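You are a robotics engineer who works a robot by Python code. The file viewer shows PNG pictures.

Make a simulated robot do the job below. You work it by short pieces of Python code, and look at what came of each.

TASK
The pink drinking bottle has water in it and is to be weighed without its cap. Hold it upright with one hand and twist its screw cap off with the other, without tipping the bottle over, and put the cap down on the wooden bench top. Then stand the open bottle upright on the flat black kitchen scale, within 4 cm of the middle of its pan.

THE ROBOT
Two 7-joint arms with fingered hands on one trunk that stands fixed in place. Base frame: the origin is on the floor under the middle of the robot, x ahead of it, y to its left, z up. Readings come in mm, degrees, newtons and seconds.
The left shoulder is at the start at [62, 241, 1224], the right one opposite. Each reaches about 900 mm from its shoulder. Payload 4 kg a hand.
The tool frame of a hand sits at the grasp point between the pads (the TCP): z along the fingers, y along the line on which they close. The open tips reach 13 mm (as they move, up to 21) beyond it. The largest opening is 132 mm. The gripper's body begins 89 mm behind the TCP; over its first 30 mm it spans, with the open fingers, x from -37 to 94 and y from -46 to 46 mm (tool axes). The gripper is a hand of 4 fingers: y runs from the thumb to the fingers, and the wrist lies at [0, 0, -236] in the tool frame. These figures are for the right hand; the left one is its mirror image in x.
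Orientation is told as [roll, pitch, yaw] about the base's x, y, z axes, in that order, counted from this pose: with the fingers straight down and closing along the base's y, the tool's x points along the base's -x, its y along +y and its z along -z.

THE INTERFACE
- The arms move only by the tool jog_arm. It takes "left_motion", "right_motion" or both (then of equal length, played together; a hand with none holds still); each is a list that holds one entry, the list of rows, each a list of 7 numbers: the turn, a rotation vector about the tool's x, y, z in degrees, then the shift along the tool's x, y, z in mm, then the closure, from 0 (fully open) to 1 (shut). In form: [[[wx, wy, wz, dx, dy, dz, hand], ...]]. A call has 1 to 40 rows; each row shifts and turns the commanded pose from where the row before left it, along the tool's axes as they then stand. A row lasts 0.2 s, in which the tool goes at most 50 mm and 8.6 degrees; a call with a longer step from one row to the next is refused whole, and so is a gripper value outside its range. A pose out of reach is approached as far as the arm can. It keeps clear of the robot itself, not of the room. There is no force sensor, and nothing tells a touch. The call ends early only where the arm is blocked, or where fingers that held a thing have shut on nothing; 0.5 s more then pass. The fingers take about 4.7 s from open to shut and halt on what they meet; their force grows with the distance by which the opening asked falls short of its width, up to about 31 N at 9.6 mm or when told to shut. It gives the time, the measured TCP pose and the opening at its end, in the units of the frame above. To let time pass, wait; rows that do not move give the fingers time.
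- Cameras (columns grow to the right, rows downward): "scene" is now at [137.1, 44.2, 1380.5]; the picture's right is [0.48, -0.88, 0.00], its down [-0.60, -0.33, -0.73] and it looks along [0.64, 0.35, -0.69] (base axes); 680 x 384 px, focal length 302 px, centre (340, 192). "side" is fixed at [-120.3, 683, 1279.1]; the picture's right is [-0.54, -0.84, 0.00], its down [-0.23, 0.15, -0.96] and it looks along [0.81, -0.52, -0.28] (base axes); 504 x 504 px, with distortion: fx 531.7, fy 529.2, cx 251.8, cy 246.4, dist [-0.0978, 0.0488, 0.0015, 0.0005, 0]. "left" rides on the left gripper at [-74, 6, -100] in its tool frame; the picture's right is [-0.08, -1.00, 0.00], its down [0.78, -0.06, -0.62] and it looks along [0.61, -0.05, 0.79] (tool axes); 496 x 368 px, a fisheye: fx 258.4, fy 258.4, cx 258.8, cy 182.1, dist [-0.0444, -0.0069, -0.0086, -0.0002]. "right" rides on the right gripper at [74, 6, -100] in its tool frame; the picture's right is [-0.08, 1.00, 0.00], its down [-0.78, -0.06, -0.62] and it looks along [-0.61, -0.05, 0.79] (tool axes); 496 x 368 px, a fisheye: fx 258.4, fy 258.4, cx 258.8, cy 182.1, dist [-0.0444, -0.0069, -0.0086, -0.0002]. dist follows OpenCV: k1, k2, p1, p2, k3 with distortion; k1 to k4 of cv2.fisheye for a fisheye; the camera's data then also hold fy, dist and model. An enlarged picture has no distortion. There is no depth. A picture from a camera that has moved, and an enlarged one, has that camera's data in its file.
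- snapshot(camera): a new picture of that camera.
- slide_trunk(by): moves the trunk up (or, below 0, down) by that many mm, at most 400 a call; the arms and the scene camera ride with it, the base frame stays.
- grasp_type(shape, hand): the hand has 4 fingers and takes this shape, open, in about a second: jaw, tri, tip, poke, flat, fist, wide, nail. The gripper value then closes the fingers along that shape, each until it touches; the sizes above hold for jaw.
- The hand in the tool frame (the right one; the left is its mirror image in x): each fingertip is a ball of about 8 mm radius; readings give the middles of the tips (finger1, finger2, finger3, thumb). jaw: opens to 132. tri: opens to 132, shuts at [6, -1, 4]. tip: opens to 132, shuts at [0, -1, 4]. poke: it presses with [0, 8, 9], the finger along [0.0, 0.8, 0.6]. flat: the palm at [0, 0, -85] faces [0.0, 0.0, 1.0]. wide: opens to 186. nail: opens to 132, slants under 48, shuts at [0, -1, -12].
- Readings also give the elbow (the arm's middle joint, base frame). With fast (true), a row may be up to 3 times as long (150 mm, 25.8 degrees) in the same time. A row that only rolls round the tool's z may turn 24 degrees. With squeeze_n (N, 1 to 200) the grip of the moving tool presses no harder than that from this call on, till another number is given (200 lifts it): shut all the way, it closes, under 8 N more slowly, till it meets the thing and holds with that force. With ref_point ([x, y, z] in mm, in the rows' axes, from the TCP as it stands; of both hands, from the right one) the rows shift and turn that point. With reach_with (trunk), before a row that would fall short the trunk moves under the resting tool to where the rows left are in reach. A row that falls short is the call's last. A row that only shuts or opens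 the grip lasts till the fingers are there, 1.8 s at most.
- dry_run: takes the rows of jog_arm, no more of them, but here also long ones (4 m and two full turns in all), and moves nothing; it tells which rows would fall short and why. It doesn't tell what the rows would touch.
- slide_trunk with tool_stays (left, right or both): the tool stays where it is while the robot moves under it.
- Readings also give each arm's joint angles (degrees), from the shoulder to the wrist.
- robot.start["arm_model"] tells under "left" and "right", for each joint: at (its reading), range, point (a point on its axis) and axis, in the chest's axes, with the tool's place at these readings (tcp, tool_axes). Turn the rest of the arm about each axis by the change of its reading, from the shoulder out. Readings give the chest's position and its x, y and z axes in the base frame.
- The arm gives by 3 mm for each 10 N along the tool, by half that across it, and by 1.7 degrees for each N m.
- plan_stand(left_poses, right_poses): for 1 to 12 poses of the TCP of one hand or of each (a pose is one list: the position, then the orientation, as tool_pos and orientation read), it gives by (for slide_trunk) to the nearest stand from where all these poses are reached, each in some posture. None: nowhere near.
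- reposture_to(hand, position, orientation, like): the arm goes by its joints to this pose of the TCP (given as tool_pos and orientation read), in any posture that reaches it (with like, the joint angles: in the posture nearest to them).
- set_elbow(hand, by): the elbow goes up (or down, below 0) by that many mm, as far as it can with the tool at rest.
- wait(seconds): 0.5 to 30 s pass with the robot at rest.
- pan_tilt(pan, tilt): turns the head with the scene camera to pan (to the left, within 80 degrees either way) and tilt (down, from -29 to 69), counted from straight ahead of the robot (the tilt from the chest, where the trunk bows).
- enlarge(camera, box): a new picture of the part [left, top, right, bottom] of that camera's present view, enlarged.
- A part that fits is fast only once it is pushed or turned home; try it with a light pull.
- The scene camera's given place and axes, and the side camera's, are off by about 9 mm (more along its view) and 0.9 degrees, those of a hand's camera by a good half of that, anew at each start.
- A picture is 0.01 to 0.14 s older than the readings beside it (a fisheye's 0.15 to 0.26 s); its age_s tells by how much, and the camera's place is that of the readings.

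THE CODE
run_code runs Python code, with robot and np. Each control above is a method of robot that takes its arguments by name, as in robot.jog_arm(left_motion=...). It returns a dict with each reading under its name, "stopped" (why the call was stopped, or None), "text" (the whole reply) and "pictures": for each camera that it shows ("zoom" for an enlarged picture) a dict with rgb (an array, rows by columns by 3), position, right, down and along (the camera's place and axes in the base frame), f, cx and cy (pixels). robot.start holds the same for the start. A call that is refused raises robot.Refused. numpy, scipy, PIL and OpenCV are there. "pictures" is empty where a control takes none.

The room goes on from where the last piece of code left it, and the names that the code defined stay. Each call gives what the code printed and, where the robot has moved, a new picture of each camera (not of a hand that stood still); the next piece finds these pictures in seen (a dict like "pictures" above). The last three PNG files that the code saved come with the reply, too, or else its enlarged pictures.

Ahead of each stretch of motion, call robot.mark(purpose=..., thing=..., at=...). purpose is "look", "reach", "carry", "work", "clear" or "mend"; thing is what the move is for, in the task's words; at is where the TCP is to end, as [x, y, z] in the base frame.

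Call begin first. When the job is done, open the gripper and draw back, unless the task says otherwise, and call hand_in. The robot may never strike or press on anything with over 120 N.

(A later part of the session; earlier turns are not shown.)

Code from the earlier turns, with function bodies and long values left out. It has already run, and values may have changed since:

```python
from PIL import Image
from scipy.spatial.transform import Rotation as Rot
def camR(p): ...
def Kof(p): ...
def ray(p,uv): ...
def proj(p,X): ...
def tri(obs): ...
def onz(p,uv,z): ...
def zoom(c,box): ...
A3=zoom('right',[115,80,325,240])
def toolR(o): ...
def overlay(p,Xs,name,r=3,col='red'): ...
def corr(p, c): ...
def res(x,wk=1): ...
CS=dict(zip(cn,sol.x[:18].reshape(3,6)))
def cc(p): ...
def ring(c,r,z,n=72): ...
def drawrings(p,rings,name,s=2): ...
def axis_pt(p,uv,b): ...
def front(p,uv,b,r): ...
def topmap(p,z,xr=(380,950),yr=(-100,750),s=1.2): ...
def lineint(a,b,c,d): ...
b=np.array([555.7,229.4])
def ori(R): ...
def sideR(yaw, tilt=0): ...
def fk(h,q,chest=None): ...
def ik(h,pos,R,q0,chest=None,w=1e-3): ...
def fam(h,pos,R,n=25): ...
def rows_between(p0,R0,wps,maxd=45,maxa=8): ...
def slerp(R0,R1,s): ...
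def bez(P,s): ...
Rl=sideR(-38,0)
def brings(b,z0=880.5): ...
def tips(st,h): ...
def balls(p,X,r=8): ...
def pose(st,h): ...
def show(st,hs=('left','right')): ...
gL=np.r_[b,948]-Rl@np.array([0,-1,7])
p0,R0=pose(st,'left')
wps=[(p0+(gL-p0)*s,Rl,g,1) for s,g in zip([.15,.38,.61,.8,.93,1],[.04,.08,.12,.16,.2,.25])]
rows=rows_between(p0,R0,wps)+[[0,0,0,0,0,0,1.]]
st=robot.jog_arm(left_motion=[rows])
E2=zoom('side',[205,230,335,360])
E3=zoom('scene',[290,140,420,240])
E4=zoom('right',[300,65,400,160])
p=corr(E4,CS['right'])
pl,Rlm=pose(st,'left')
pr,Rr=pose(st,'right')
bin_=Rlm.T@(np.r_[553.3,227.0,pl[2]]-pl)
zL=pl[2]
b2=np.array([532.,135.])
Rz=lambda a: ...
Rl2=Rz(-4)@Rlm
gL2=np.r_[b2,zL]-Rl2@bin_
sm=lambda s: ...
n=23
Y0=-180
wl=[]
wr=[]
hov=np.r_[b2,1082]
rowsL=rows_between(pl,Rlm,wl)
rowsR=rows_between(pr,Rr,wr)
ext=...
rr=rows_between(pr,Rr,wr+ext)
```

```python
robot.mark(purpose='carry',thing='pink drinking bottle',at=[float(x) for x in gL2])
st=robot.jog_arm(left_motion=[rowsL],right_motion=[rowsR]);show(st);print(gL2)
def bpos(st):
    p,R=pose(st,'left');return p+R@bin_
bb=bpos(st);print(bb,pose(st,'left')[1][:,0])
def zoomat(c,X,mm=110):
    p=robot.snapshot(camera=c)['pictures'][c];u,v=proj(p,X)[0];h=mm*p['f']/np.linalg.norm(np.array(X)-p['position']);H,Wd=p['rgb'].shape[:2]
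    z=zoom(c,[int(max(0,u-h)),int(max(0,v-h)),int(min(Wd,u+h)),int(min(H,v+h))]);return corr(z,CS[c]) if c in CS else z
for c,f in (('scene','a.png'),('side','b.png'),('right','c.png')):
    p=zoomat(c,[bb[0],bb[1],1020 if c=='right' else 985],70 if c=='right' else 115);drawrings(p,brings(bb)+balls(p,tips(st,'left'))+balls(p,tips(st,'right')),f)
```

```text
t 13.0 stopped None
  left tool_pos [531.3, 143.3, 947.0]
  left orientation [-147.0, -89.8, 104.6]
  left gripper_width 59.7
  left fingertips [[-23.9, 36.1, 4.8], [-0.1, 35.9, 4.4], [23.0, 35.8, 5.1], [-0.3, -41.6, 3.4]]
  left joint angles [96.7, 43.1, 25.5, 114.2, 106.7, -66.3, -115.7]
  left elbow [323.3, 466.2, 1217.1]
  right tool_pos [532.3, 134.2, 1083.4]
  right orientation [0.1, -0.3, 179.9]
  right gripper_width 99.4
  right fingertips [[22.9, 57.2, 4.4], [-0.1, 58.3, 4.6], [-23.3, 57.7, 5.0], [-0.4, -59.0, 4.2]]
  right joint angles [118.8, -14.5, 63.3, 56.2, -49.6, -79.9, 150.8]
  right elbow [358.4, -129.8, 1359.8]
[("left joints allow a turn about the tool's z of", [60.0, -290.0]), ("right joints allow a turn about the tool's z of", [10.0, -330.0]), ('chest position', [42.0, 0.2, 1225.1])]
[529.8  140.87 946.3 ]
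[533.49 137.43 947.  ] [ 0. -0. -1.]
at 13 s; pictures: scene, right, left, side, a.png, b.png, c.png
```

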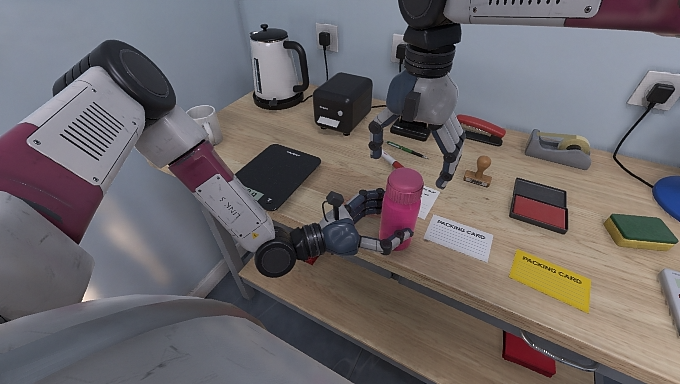

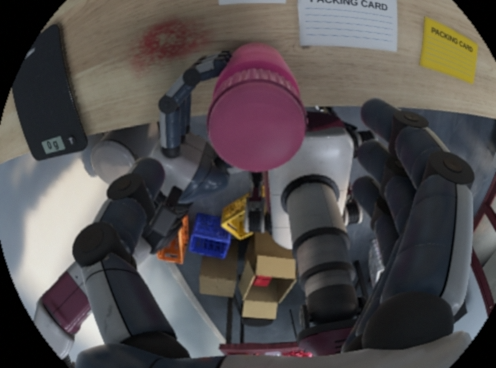

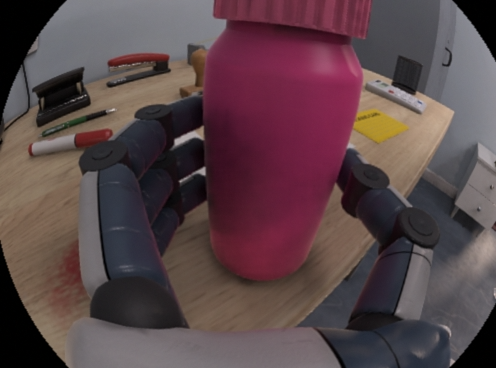

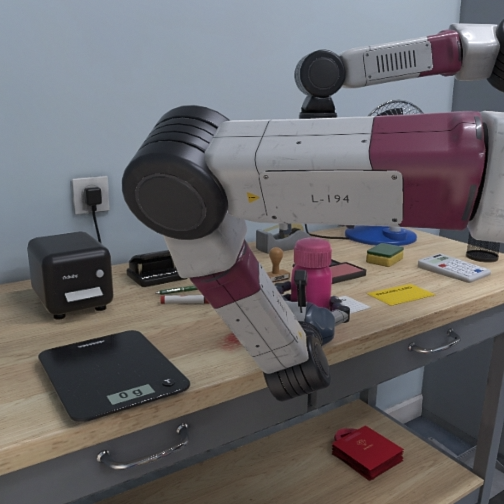

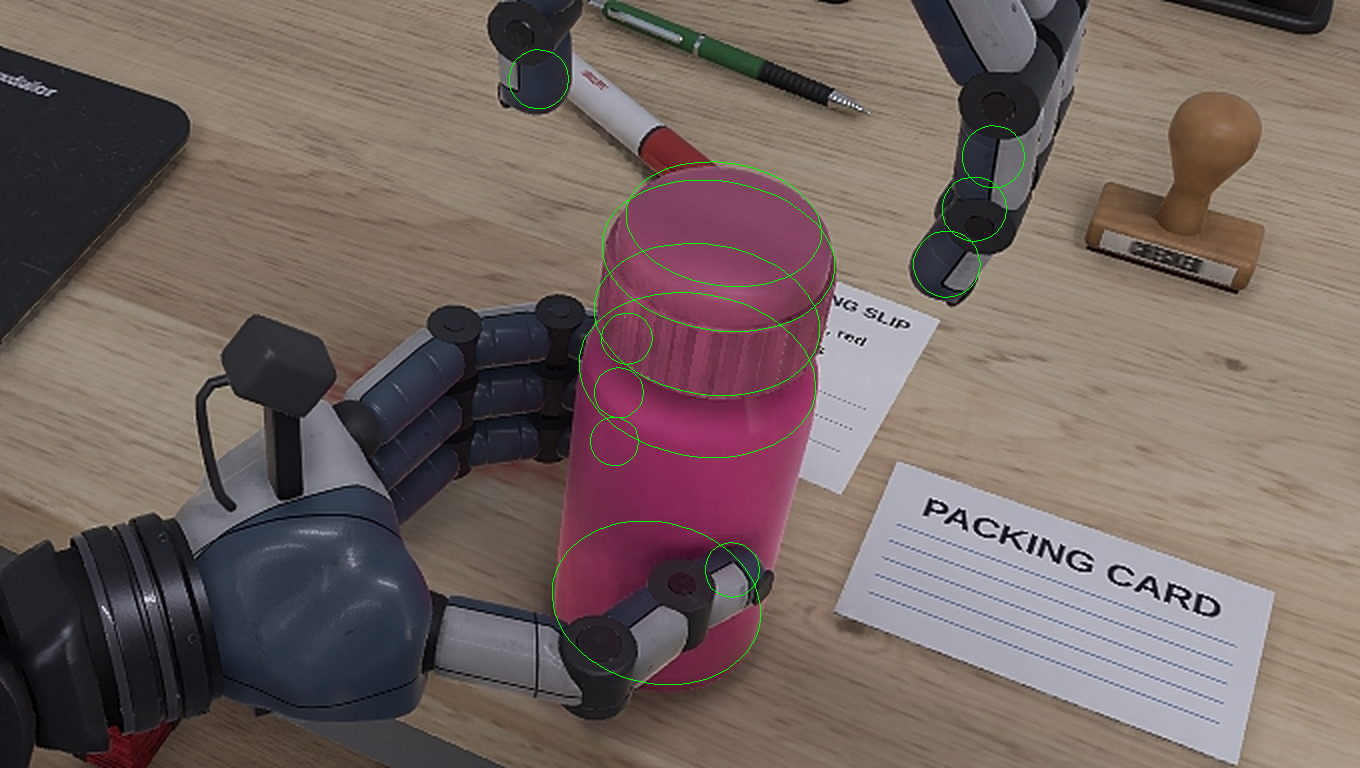

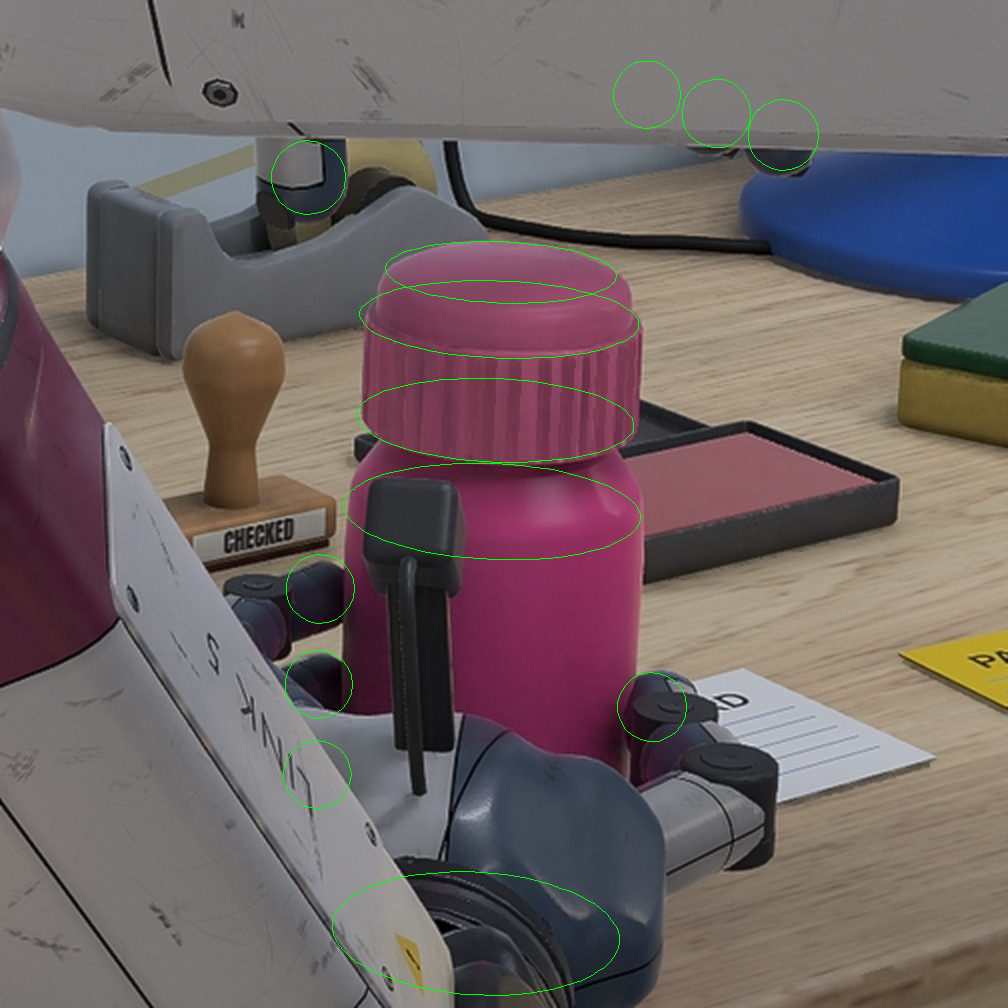

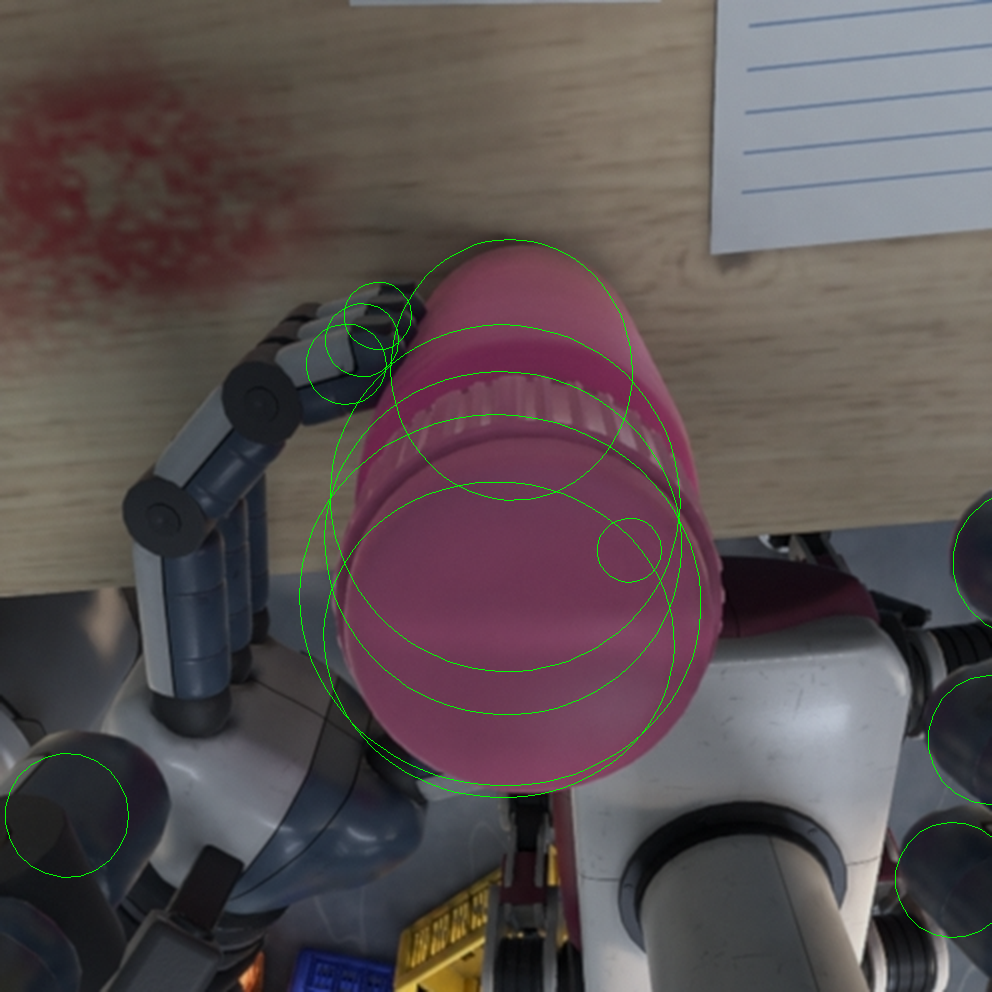

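```python
pr,Rr=pose(st,'right');cap=np.array([533,136.4,1031.5]);RT=toolR([0,0,180])
robot.mark(purpose='reach',thing='screw cap',at=cap.tolist())
rows=rows_between(pr,Rr,[(np.r_[cap[:2],z],RT,g,1) for z,g in ((1070,.27),(1051,.29),(1037,.31),(1031.5,.33))])+[[0,0,0,0,0,0,1.]]
st=robot.jog_arm(right_motion=[rows]);show(st)
def look(cs=('scene','side')):
    bb=bpos(st)
    for c,f in zip(cs,('a.png','b.png','c.png')):
        p=zoomat(c,[bb[0],bb[1],1000],115);Image.fromarray(p['rgb'].astype('uint8')).resize((p['rgb'].shape[1]*3//2,p['rgb'].shape[0]*3//2),Image.LANCZOS).save(f)
look()
```

```text
t 16.6 stopped None
  left tool_pos [531.2, 143.3, 947.2]
  left orientation [-155.7, -89.9, 113.3]
  left gripper_width 59.7
  left fingertips [[-23.9, 36.1, 4.8], [-0.1, 35.9, 4.4], [23.0, 35.8, 5.1], [-0.3, -41.6, 3.4]]
  left joint angles [97.0, 43.3, 25.4, 114.4, 106.7, -66.2, -115.8]
  left elbow [319.6, 467.4, 1218.3]
  right tool_pos [534.3, 138.7, 1030.2]
  right orientation [0.1, 0.1, 180.0]
  right gripper_width 49.5
  right fingertips [[22.1, 29.3, 4.8], [-0.1, 37.5, 5.1], [-22.4, 30.2, 4.8], [0.0, -34.6, 3.6]]
  right joint angles [114.3, -14.8, 61.7, 58.4, -53.3, -75.0, 152.8]
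  right elbow [368.6, -128.3, 1331.2]
[("right joints allow a turn about the tool's z of", [0.0, -330.0]), ('chest position', [41.4, 0.1, 1225.1])]
at 17 s; pictures: scene, right, left, side, a.png, b.png
```

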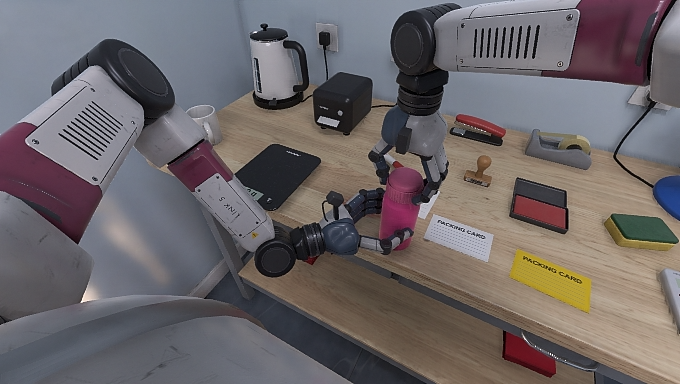

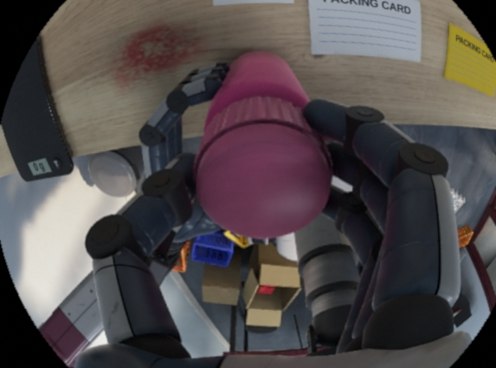

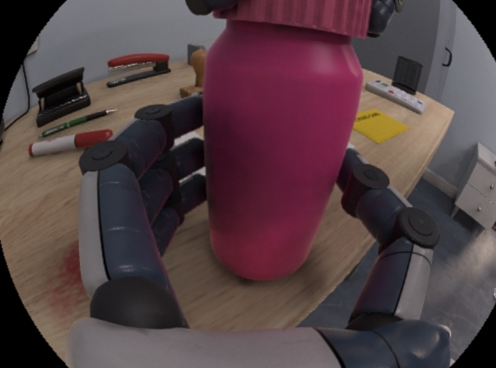

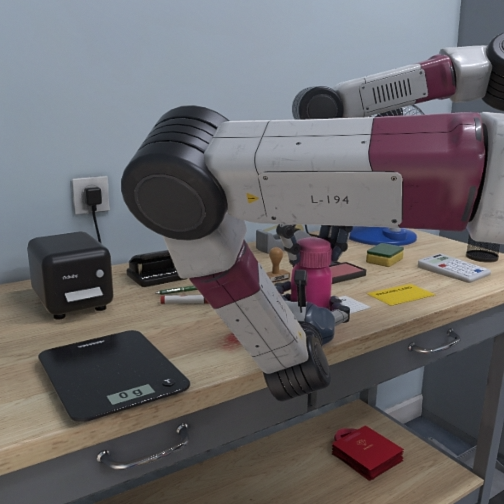

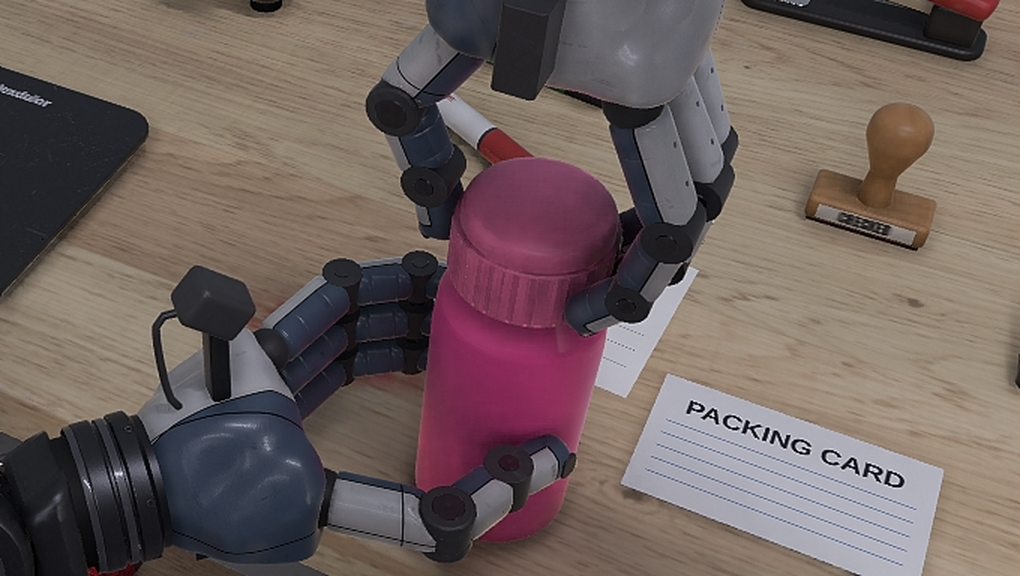

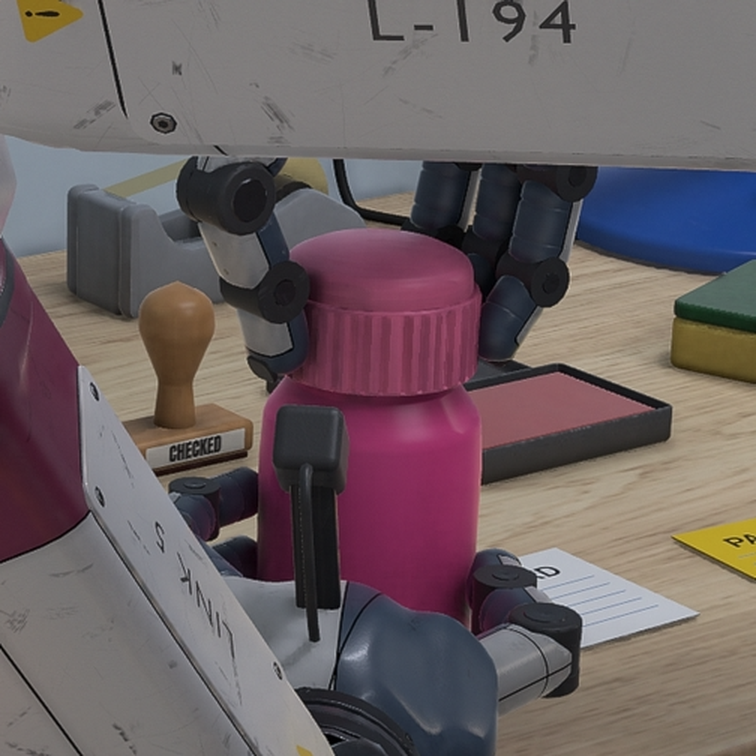

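```python
L0=zoom('left',[190,0,390,200]);R0z=zoom('right',[180,80,350,250]);S0=zoom('side',[280,225,350,295])
REF=[-0.6,1.1,0]
robot.mark(purpose='work',thing='screw cap',at=[534,138,1034])
steps=[4,8,12,16,20,20,20,20]
rows=[[0,0,-a,0,0,-a*4/360,1.] for a in steps]
st=robot.jog_arm(right_motion=[rows],ref_point=REF);show(st)
def cmp3():
    L1=zoom('left',[190,0,390,200]);R1=zoom('right',[180,80,350,250]);S1=zoom('side',[280,225,350,295])
    for a,b_,f in ((L0,L1,'a.png'),(R0z,R1,'b.png'),(S0,S1,'c.png')): Image.fromarray(np.hstack([a['rgb'],b_['rgb']]).astype('uint8')).save(f)
    return L1,R1,S1
K1=cmp3()
```

```text
t 18.7 stopped None
  left tool_pos [531.4, 143.6, 946.9]
  left orientation [-113.9, -89.7, 71.6]
  left gripper_width 59.7
  left fingertips [[-23.9, 36.1, 4.8], [0.9, 35.4, 5.0], [22.2, 34.6, 5.2], [-0.3, -41.6, 3.4]]
  left joint angles [96.7, 43.2, 25.5, 114.3, 106.8, -66.3, -115.6]
  left elbow [321.5, 464.7, 1216.5]
  right tool_pos [531.0, 135.9, 1031.6]
  right orientation [0.5, 0.2, -59.8]
  right gripper_width 49.5
  right fingertips [[22.1, 29.3, 4.8], [-0.1, 37.5, 5.1], [-22.4, 30.2, 4.8], [0.0, -34.6, 3.6]]
  right joint angles [107.8, -11.4, 73.4, 59.8, -67.1, -81.0, 37.0]
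  right elbow [382.2, -142.7, 1303.9]
[("right joints allow a turn about the tool's z of", [130.0, -210.0]), ('chest position', [42.1, 0.5, 1226.6])]
at 19 s; pictures: scene, right, left, side, a.png, b.png, c.png
```

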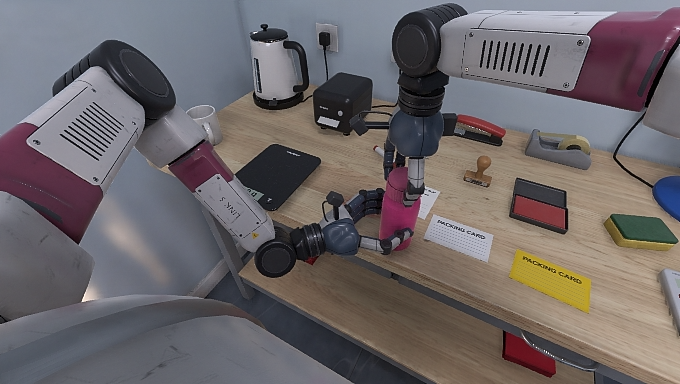

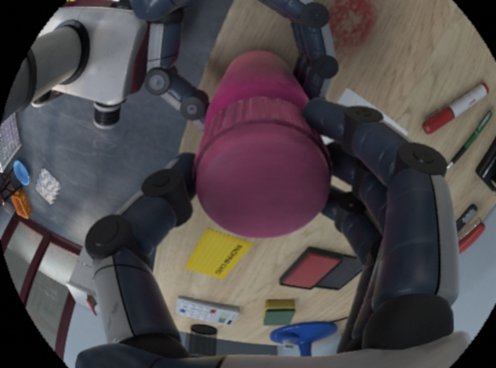

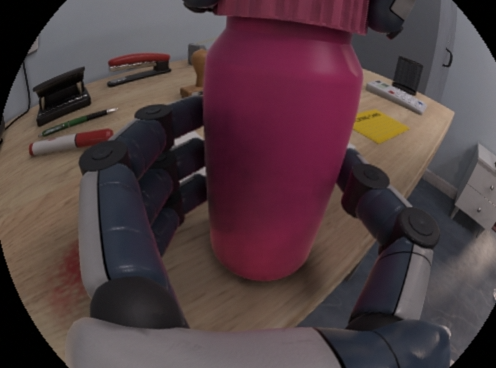

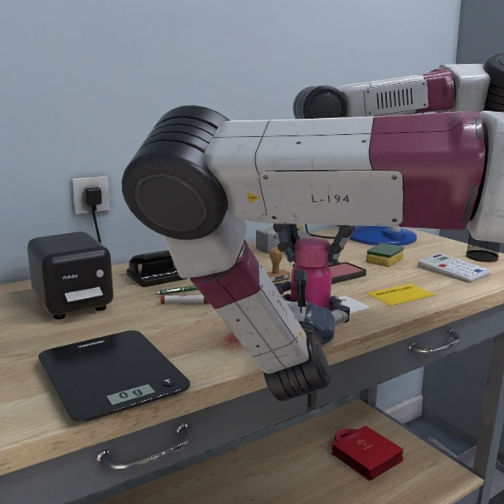

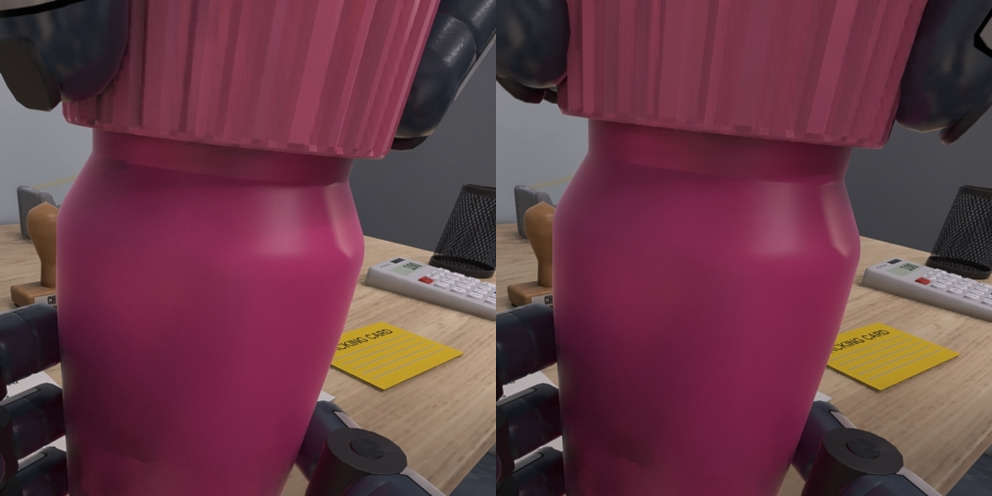

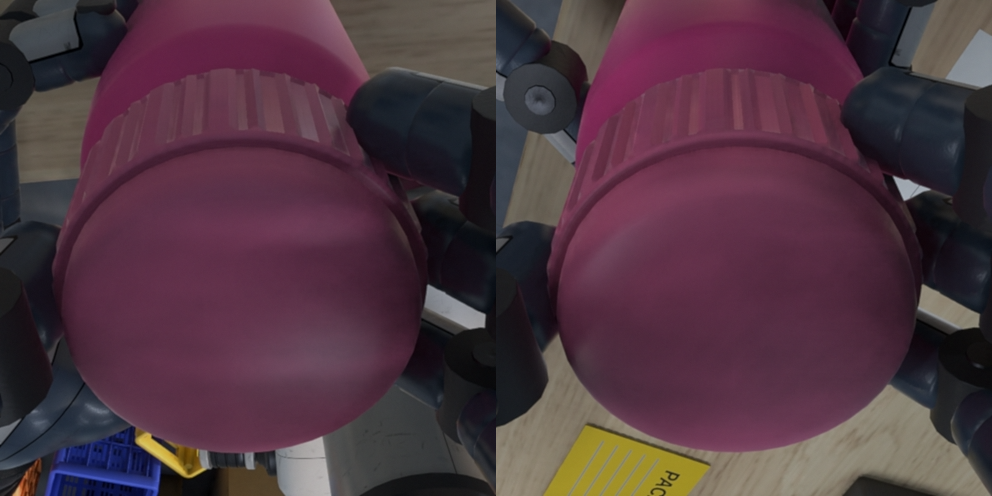

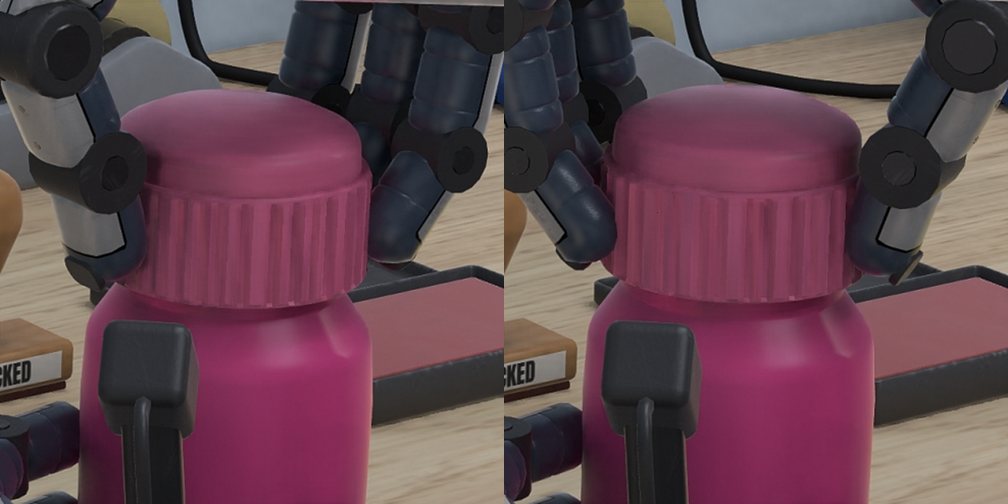

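```python
steps=[12,20,24,24,24,24,24,24,18,10]
rows=[[0,0,-a,0,0,-a*4.5/360,1.] for a in steps]
st=robot.jog_arm(right_motion=[rows],ref_point=[-0.3,0.6,0]);show(st)
K2=cmp3()
```

```text
t 21.0 stopped None
  left tool_pos [530.0, 142.7, 946.2]
  left orientation [177.3, -89.7, 140.2]
  left gripper_width 60.2
  left fingertips [[-23.9, 36.1, 4.8], [0.9, 35.4, 5.0], [22.2, 34.6, 5.2], [-0.3, -41.6, 3.4]]
  left joint angles [97.0, 43.3, 25.4, 114.5, 106.7, -66.3, -115.9]
  left elbow [323.9, 467.1, 1215.4]
  right tool_pos [533.5, 136.8, 1035.1]
  right orientation [-0.4, 0.1, 144.2]
  right gripper_width 49.5
  right fingertips [[22.1, 29.3, 4.8], [-0.1, 37.5, 5.1], [-22.4, 30.2, 4.8], [0.0, -34.6, 3.6]]
  right joint angles [100.9, -10.2, 85.7, 59.2, -80.1, -88.9, -165.1]
  right elbow [391.5, -148.5, 1270.2]
[("right joints allow a turn about the tool's z of", [340.0, 0.0]), ('chest position', [41.4, 0.6, 1225.7])]
at 21 s; pictures: scene, right, left, side, a.png, b.png, c.png
```

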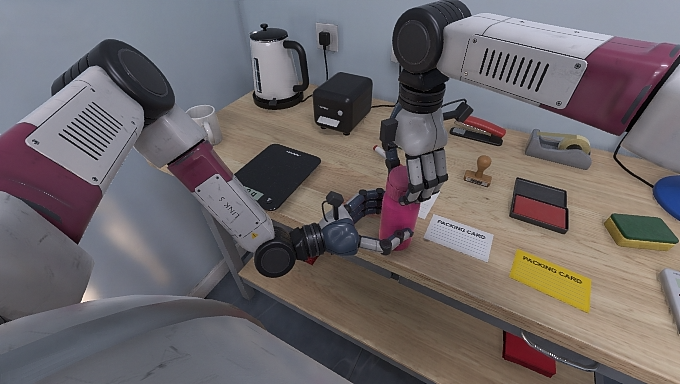

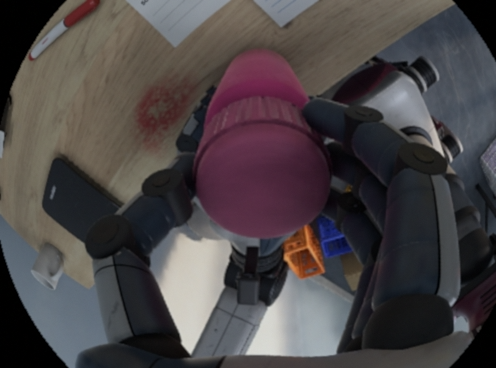

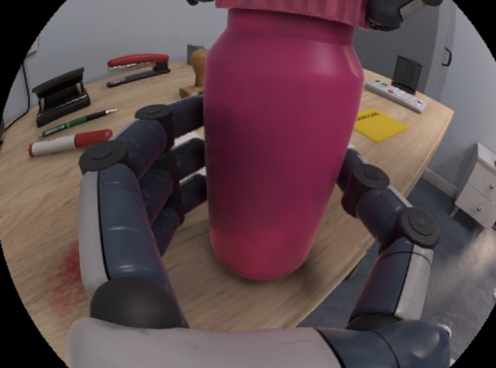

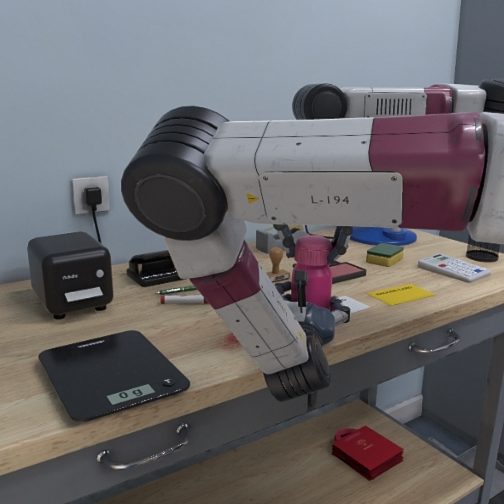

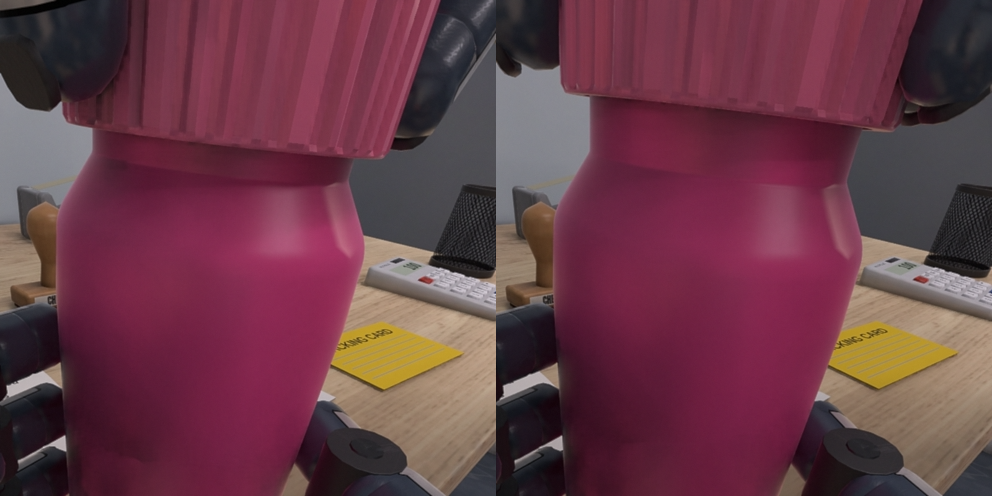

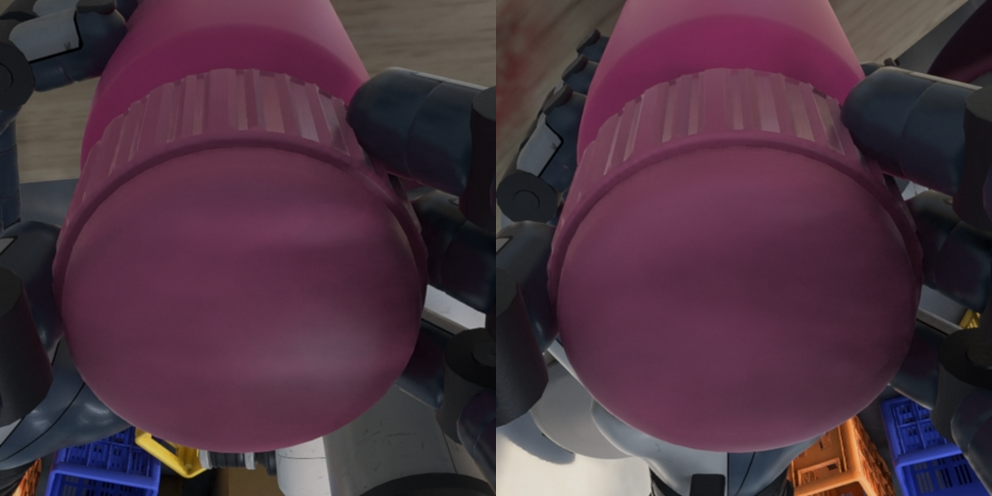

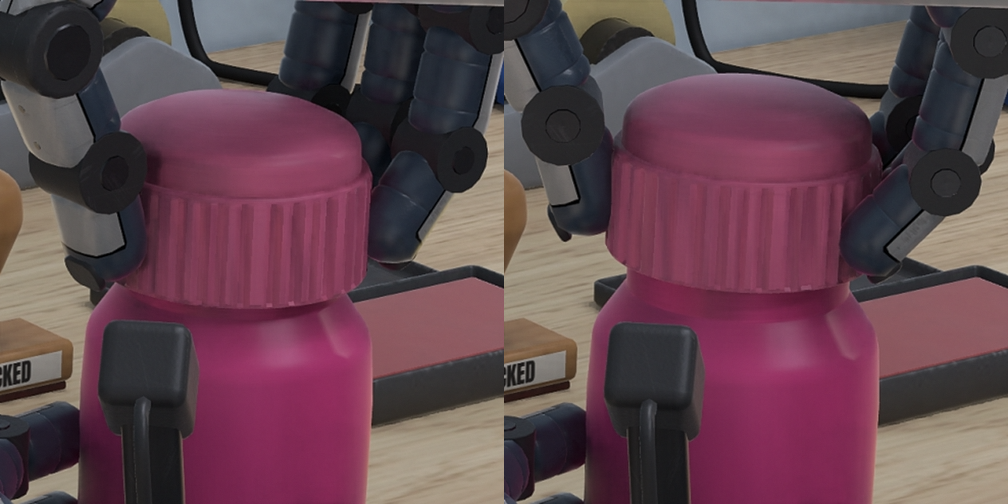

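```python
robot.mark(purpose='work',thing='screw cap',at=[533.5,137,1040])
st=robot.jog_arm(right_motion=[[[0,0,0,0,0,-2.5,1.]]*2]);show(st)
L0,R0z,S0=K2
K3=cmp3()
```

```text
t 21.7 stopped None
  left tool_pos [530.3, 142.9, 946.1]
  left orientation [-147.7, -89.8, 105.3]
  left gripper_width 59.9
  left fingertips [[-23.9, 36.1, 4.8], [0.9, 35.4, 5.0], [22.2, 34.6, 5.2], [-0.3, -41.6, 3.4]]
  left joint angles [97.0, 43.3, 25.4, 114.5, 106.7, -66.2, -115.8]
  left elbow [323.9, 467.1, 1215.4]
  right tool_pos [532.6, 135.9, 1039.0]
  right orientation [-0.4, -0.1, 144.1]
  right gripper_width 49.5
  right fingertips [[22.1, 29.3, 4.8], [-0.1, 37.5, 5.1], [-22.4, 30.2, 4.8], [0.0, -34.6, 3.6]]
  right joint angles [101.4, -10.4, 85.8, 58.9, -79.7, -89.3, -165.1]
  right elbow [389.8, -151.1, 1271.3]
[("right joints allow a turn about the tool's z of", [340.0, 0.0]), ('chest position', [41.3, 0.7, 1225.6])]
at 22 s; pictures: scene, right, left, side, a.png, b.png, c.png
```

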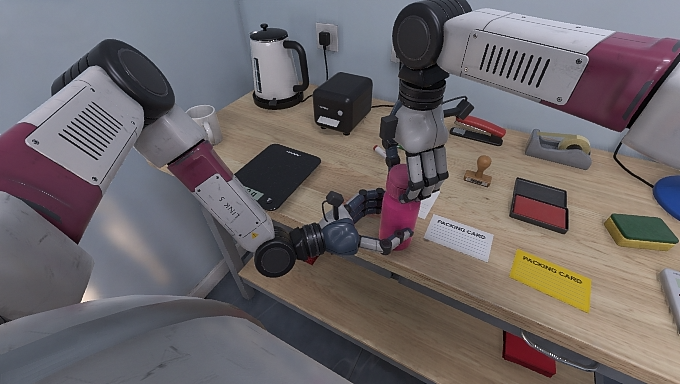

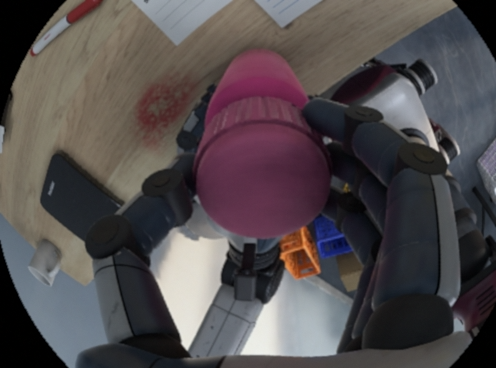

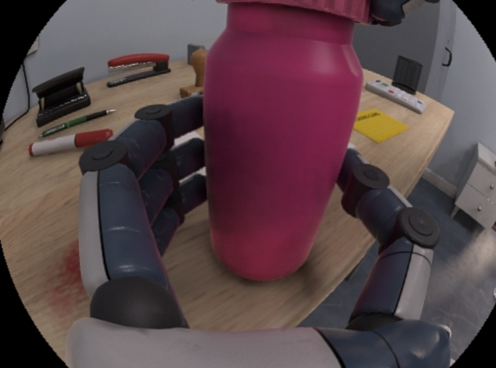

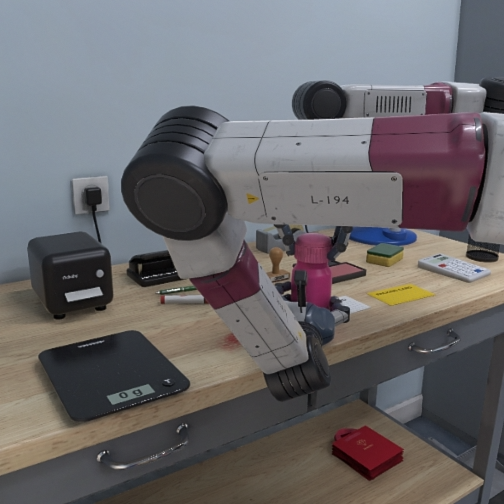

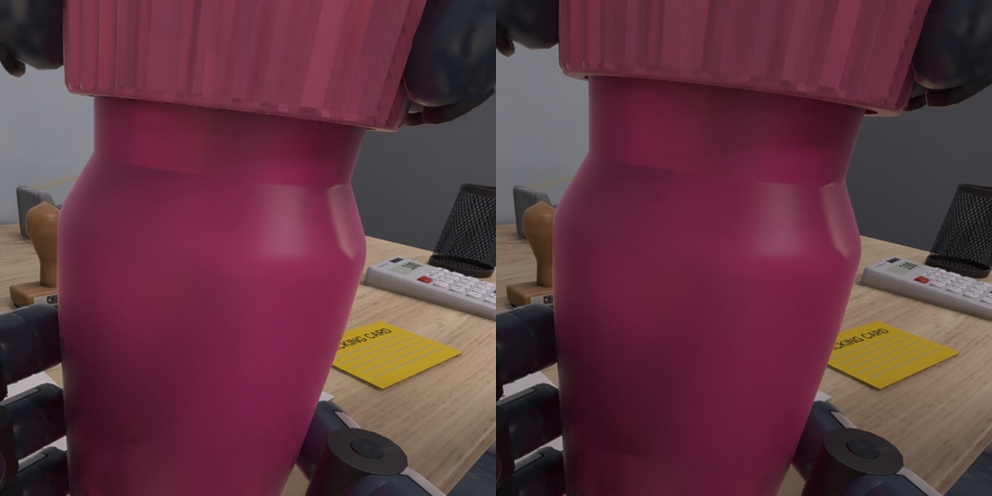

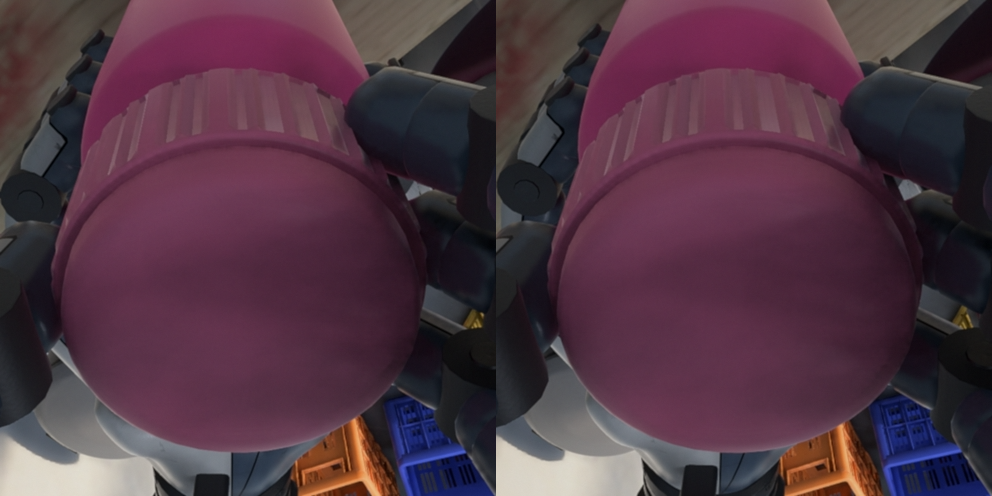

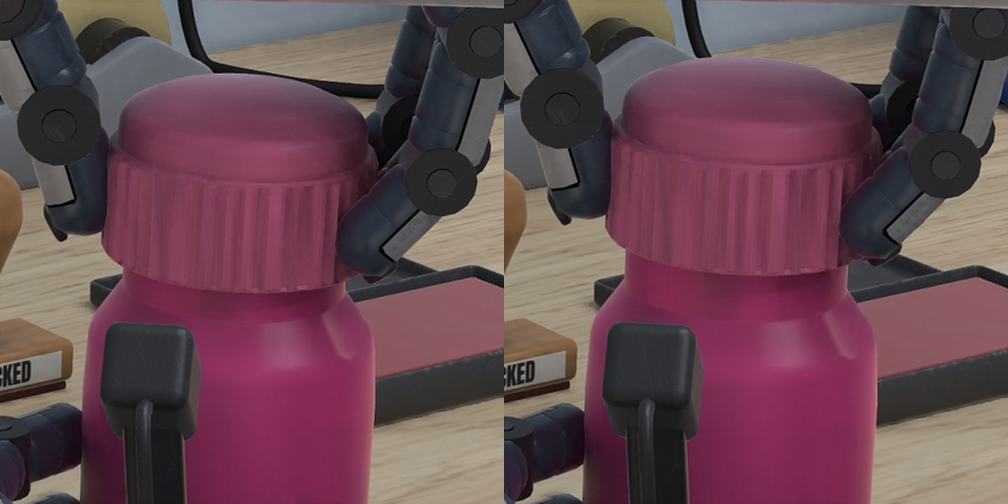

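```python
pr,Rr=pose(st,'right');cp=np.array([523.,0.]);RP=toolR([0,0,122])
wr=[(pr+[0,0,dz],Rr,1,1) for dz in (6,16,28,42)]
a=pr+[0,0,42];e=np.r_[cp,915]
for i in range(1,12):
    s=i/11;s=1-(1-s)**1.5
    wr.append((bez([a,a+[0,-25,45],np.r_[cp+[0,-8],1130],e],s),slerp(Rr,RP,sm(s*1.4)),1,1))
print(np.array([w[0] for w in wr]).round())
rows=rows_between(pr,Rr,wr)
r=robot.dry_run(right_motion=[rows+[[0,0,0,0,0,20,1]]]);print(r['text'])
if r['text'].startswith('every'):
    robot.mark(purpose='carry',thing='screw cap',at=[523,0,896.5])
    st=robot.jog_arm(right_motion=[rows]);show(st)
    pr,Rr=pose(st,'right');c=pr+Rr@np.array([-.5,1,16])
    for cam,f in (('scene','a.png'),('side','b.png'),('left','c.png')):
        p=zoomat(cam,c,90);drawrings(p,[ring(c,31.5,c[2]),ring(c,31.5,880.5)],f)
```

```text
[[ 533.  136. 1045.]
 [ 533.  136. 1055.]
 [ 533.  136. 1067.]
 [ 533.  136. 1081.]
 [ 532.  121. 1096.]
 [ 531.  101. 1105.]
 [ 529.   79. 1105.]
 [ 528.   57. 1096.]
 [ 526.   38. 1080.]
 [ 525.   22. 1056.]
 [ 524.   11. 1027.]
 [ 524.    4.  994.]
 [ 523.    0.  961.]
 [ 523.   -0.  932.]
 [ 523.    0.  915.]]
every row is in reach
right fingertips at the last pose, as now bent (base frame): [[511.0, -35.0, 891.0], [492.0, -20.0, 891.0], [485.0, 3.0, 891.0], [553.0, 18.0, 893.0]]
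t 25.0 stopped None
  left tool_pos [530.3, 142.8, 946.1]
  left orientation [-142.4, -89.8, 99.9]
  left gripper_width 59.9
  left fingertips [[-23.9, 36.1, 4.8], [0.9, 35.4, 5.0], [22.2, 34.6, 5.2], [-0.3, -41.6, 3.4]]
  left joint angles [97.1, 43.3, 25.4, 114.5, 106.7, -66.2, -115.8]
  left elbow [323.9, 467.1, 1215.4]
  right tool_pos [524.1, -0.7, 915.2]
  right orientation [0.3, 0.3, 122.1]
  right gripper_width 49.7
  right fingertips [[22.1, 29.3, 4.8], [-0.1, 37.5, 5.1], [-22.4, 30.2, 4.8], [0.0, -34.6, 3.6]]
  right joint angles [92.8, 12.4, 77.7, 85.4, -88.8, -78.1, -139.2]
  right elbow [402.8, -288.8, 1218.6]
[("right joints allow a turn about the tool's z of", [310.0, -30.0]), ('chest position', [41.5, 0.8, 1225.4])]
at 25 s; pictures: scene, right, left, side, a.png, b.png, c.png
```

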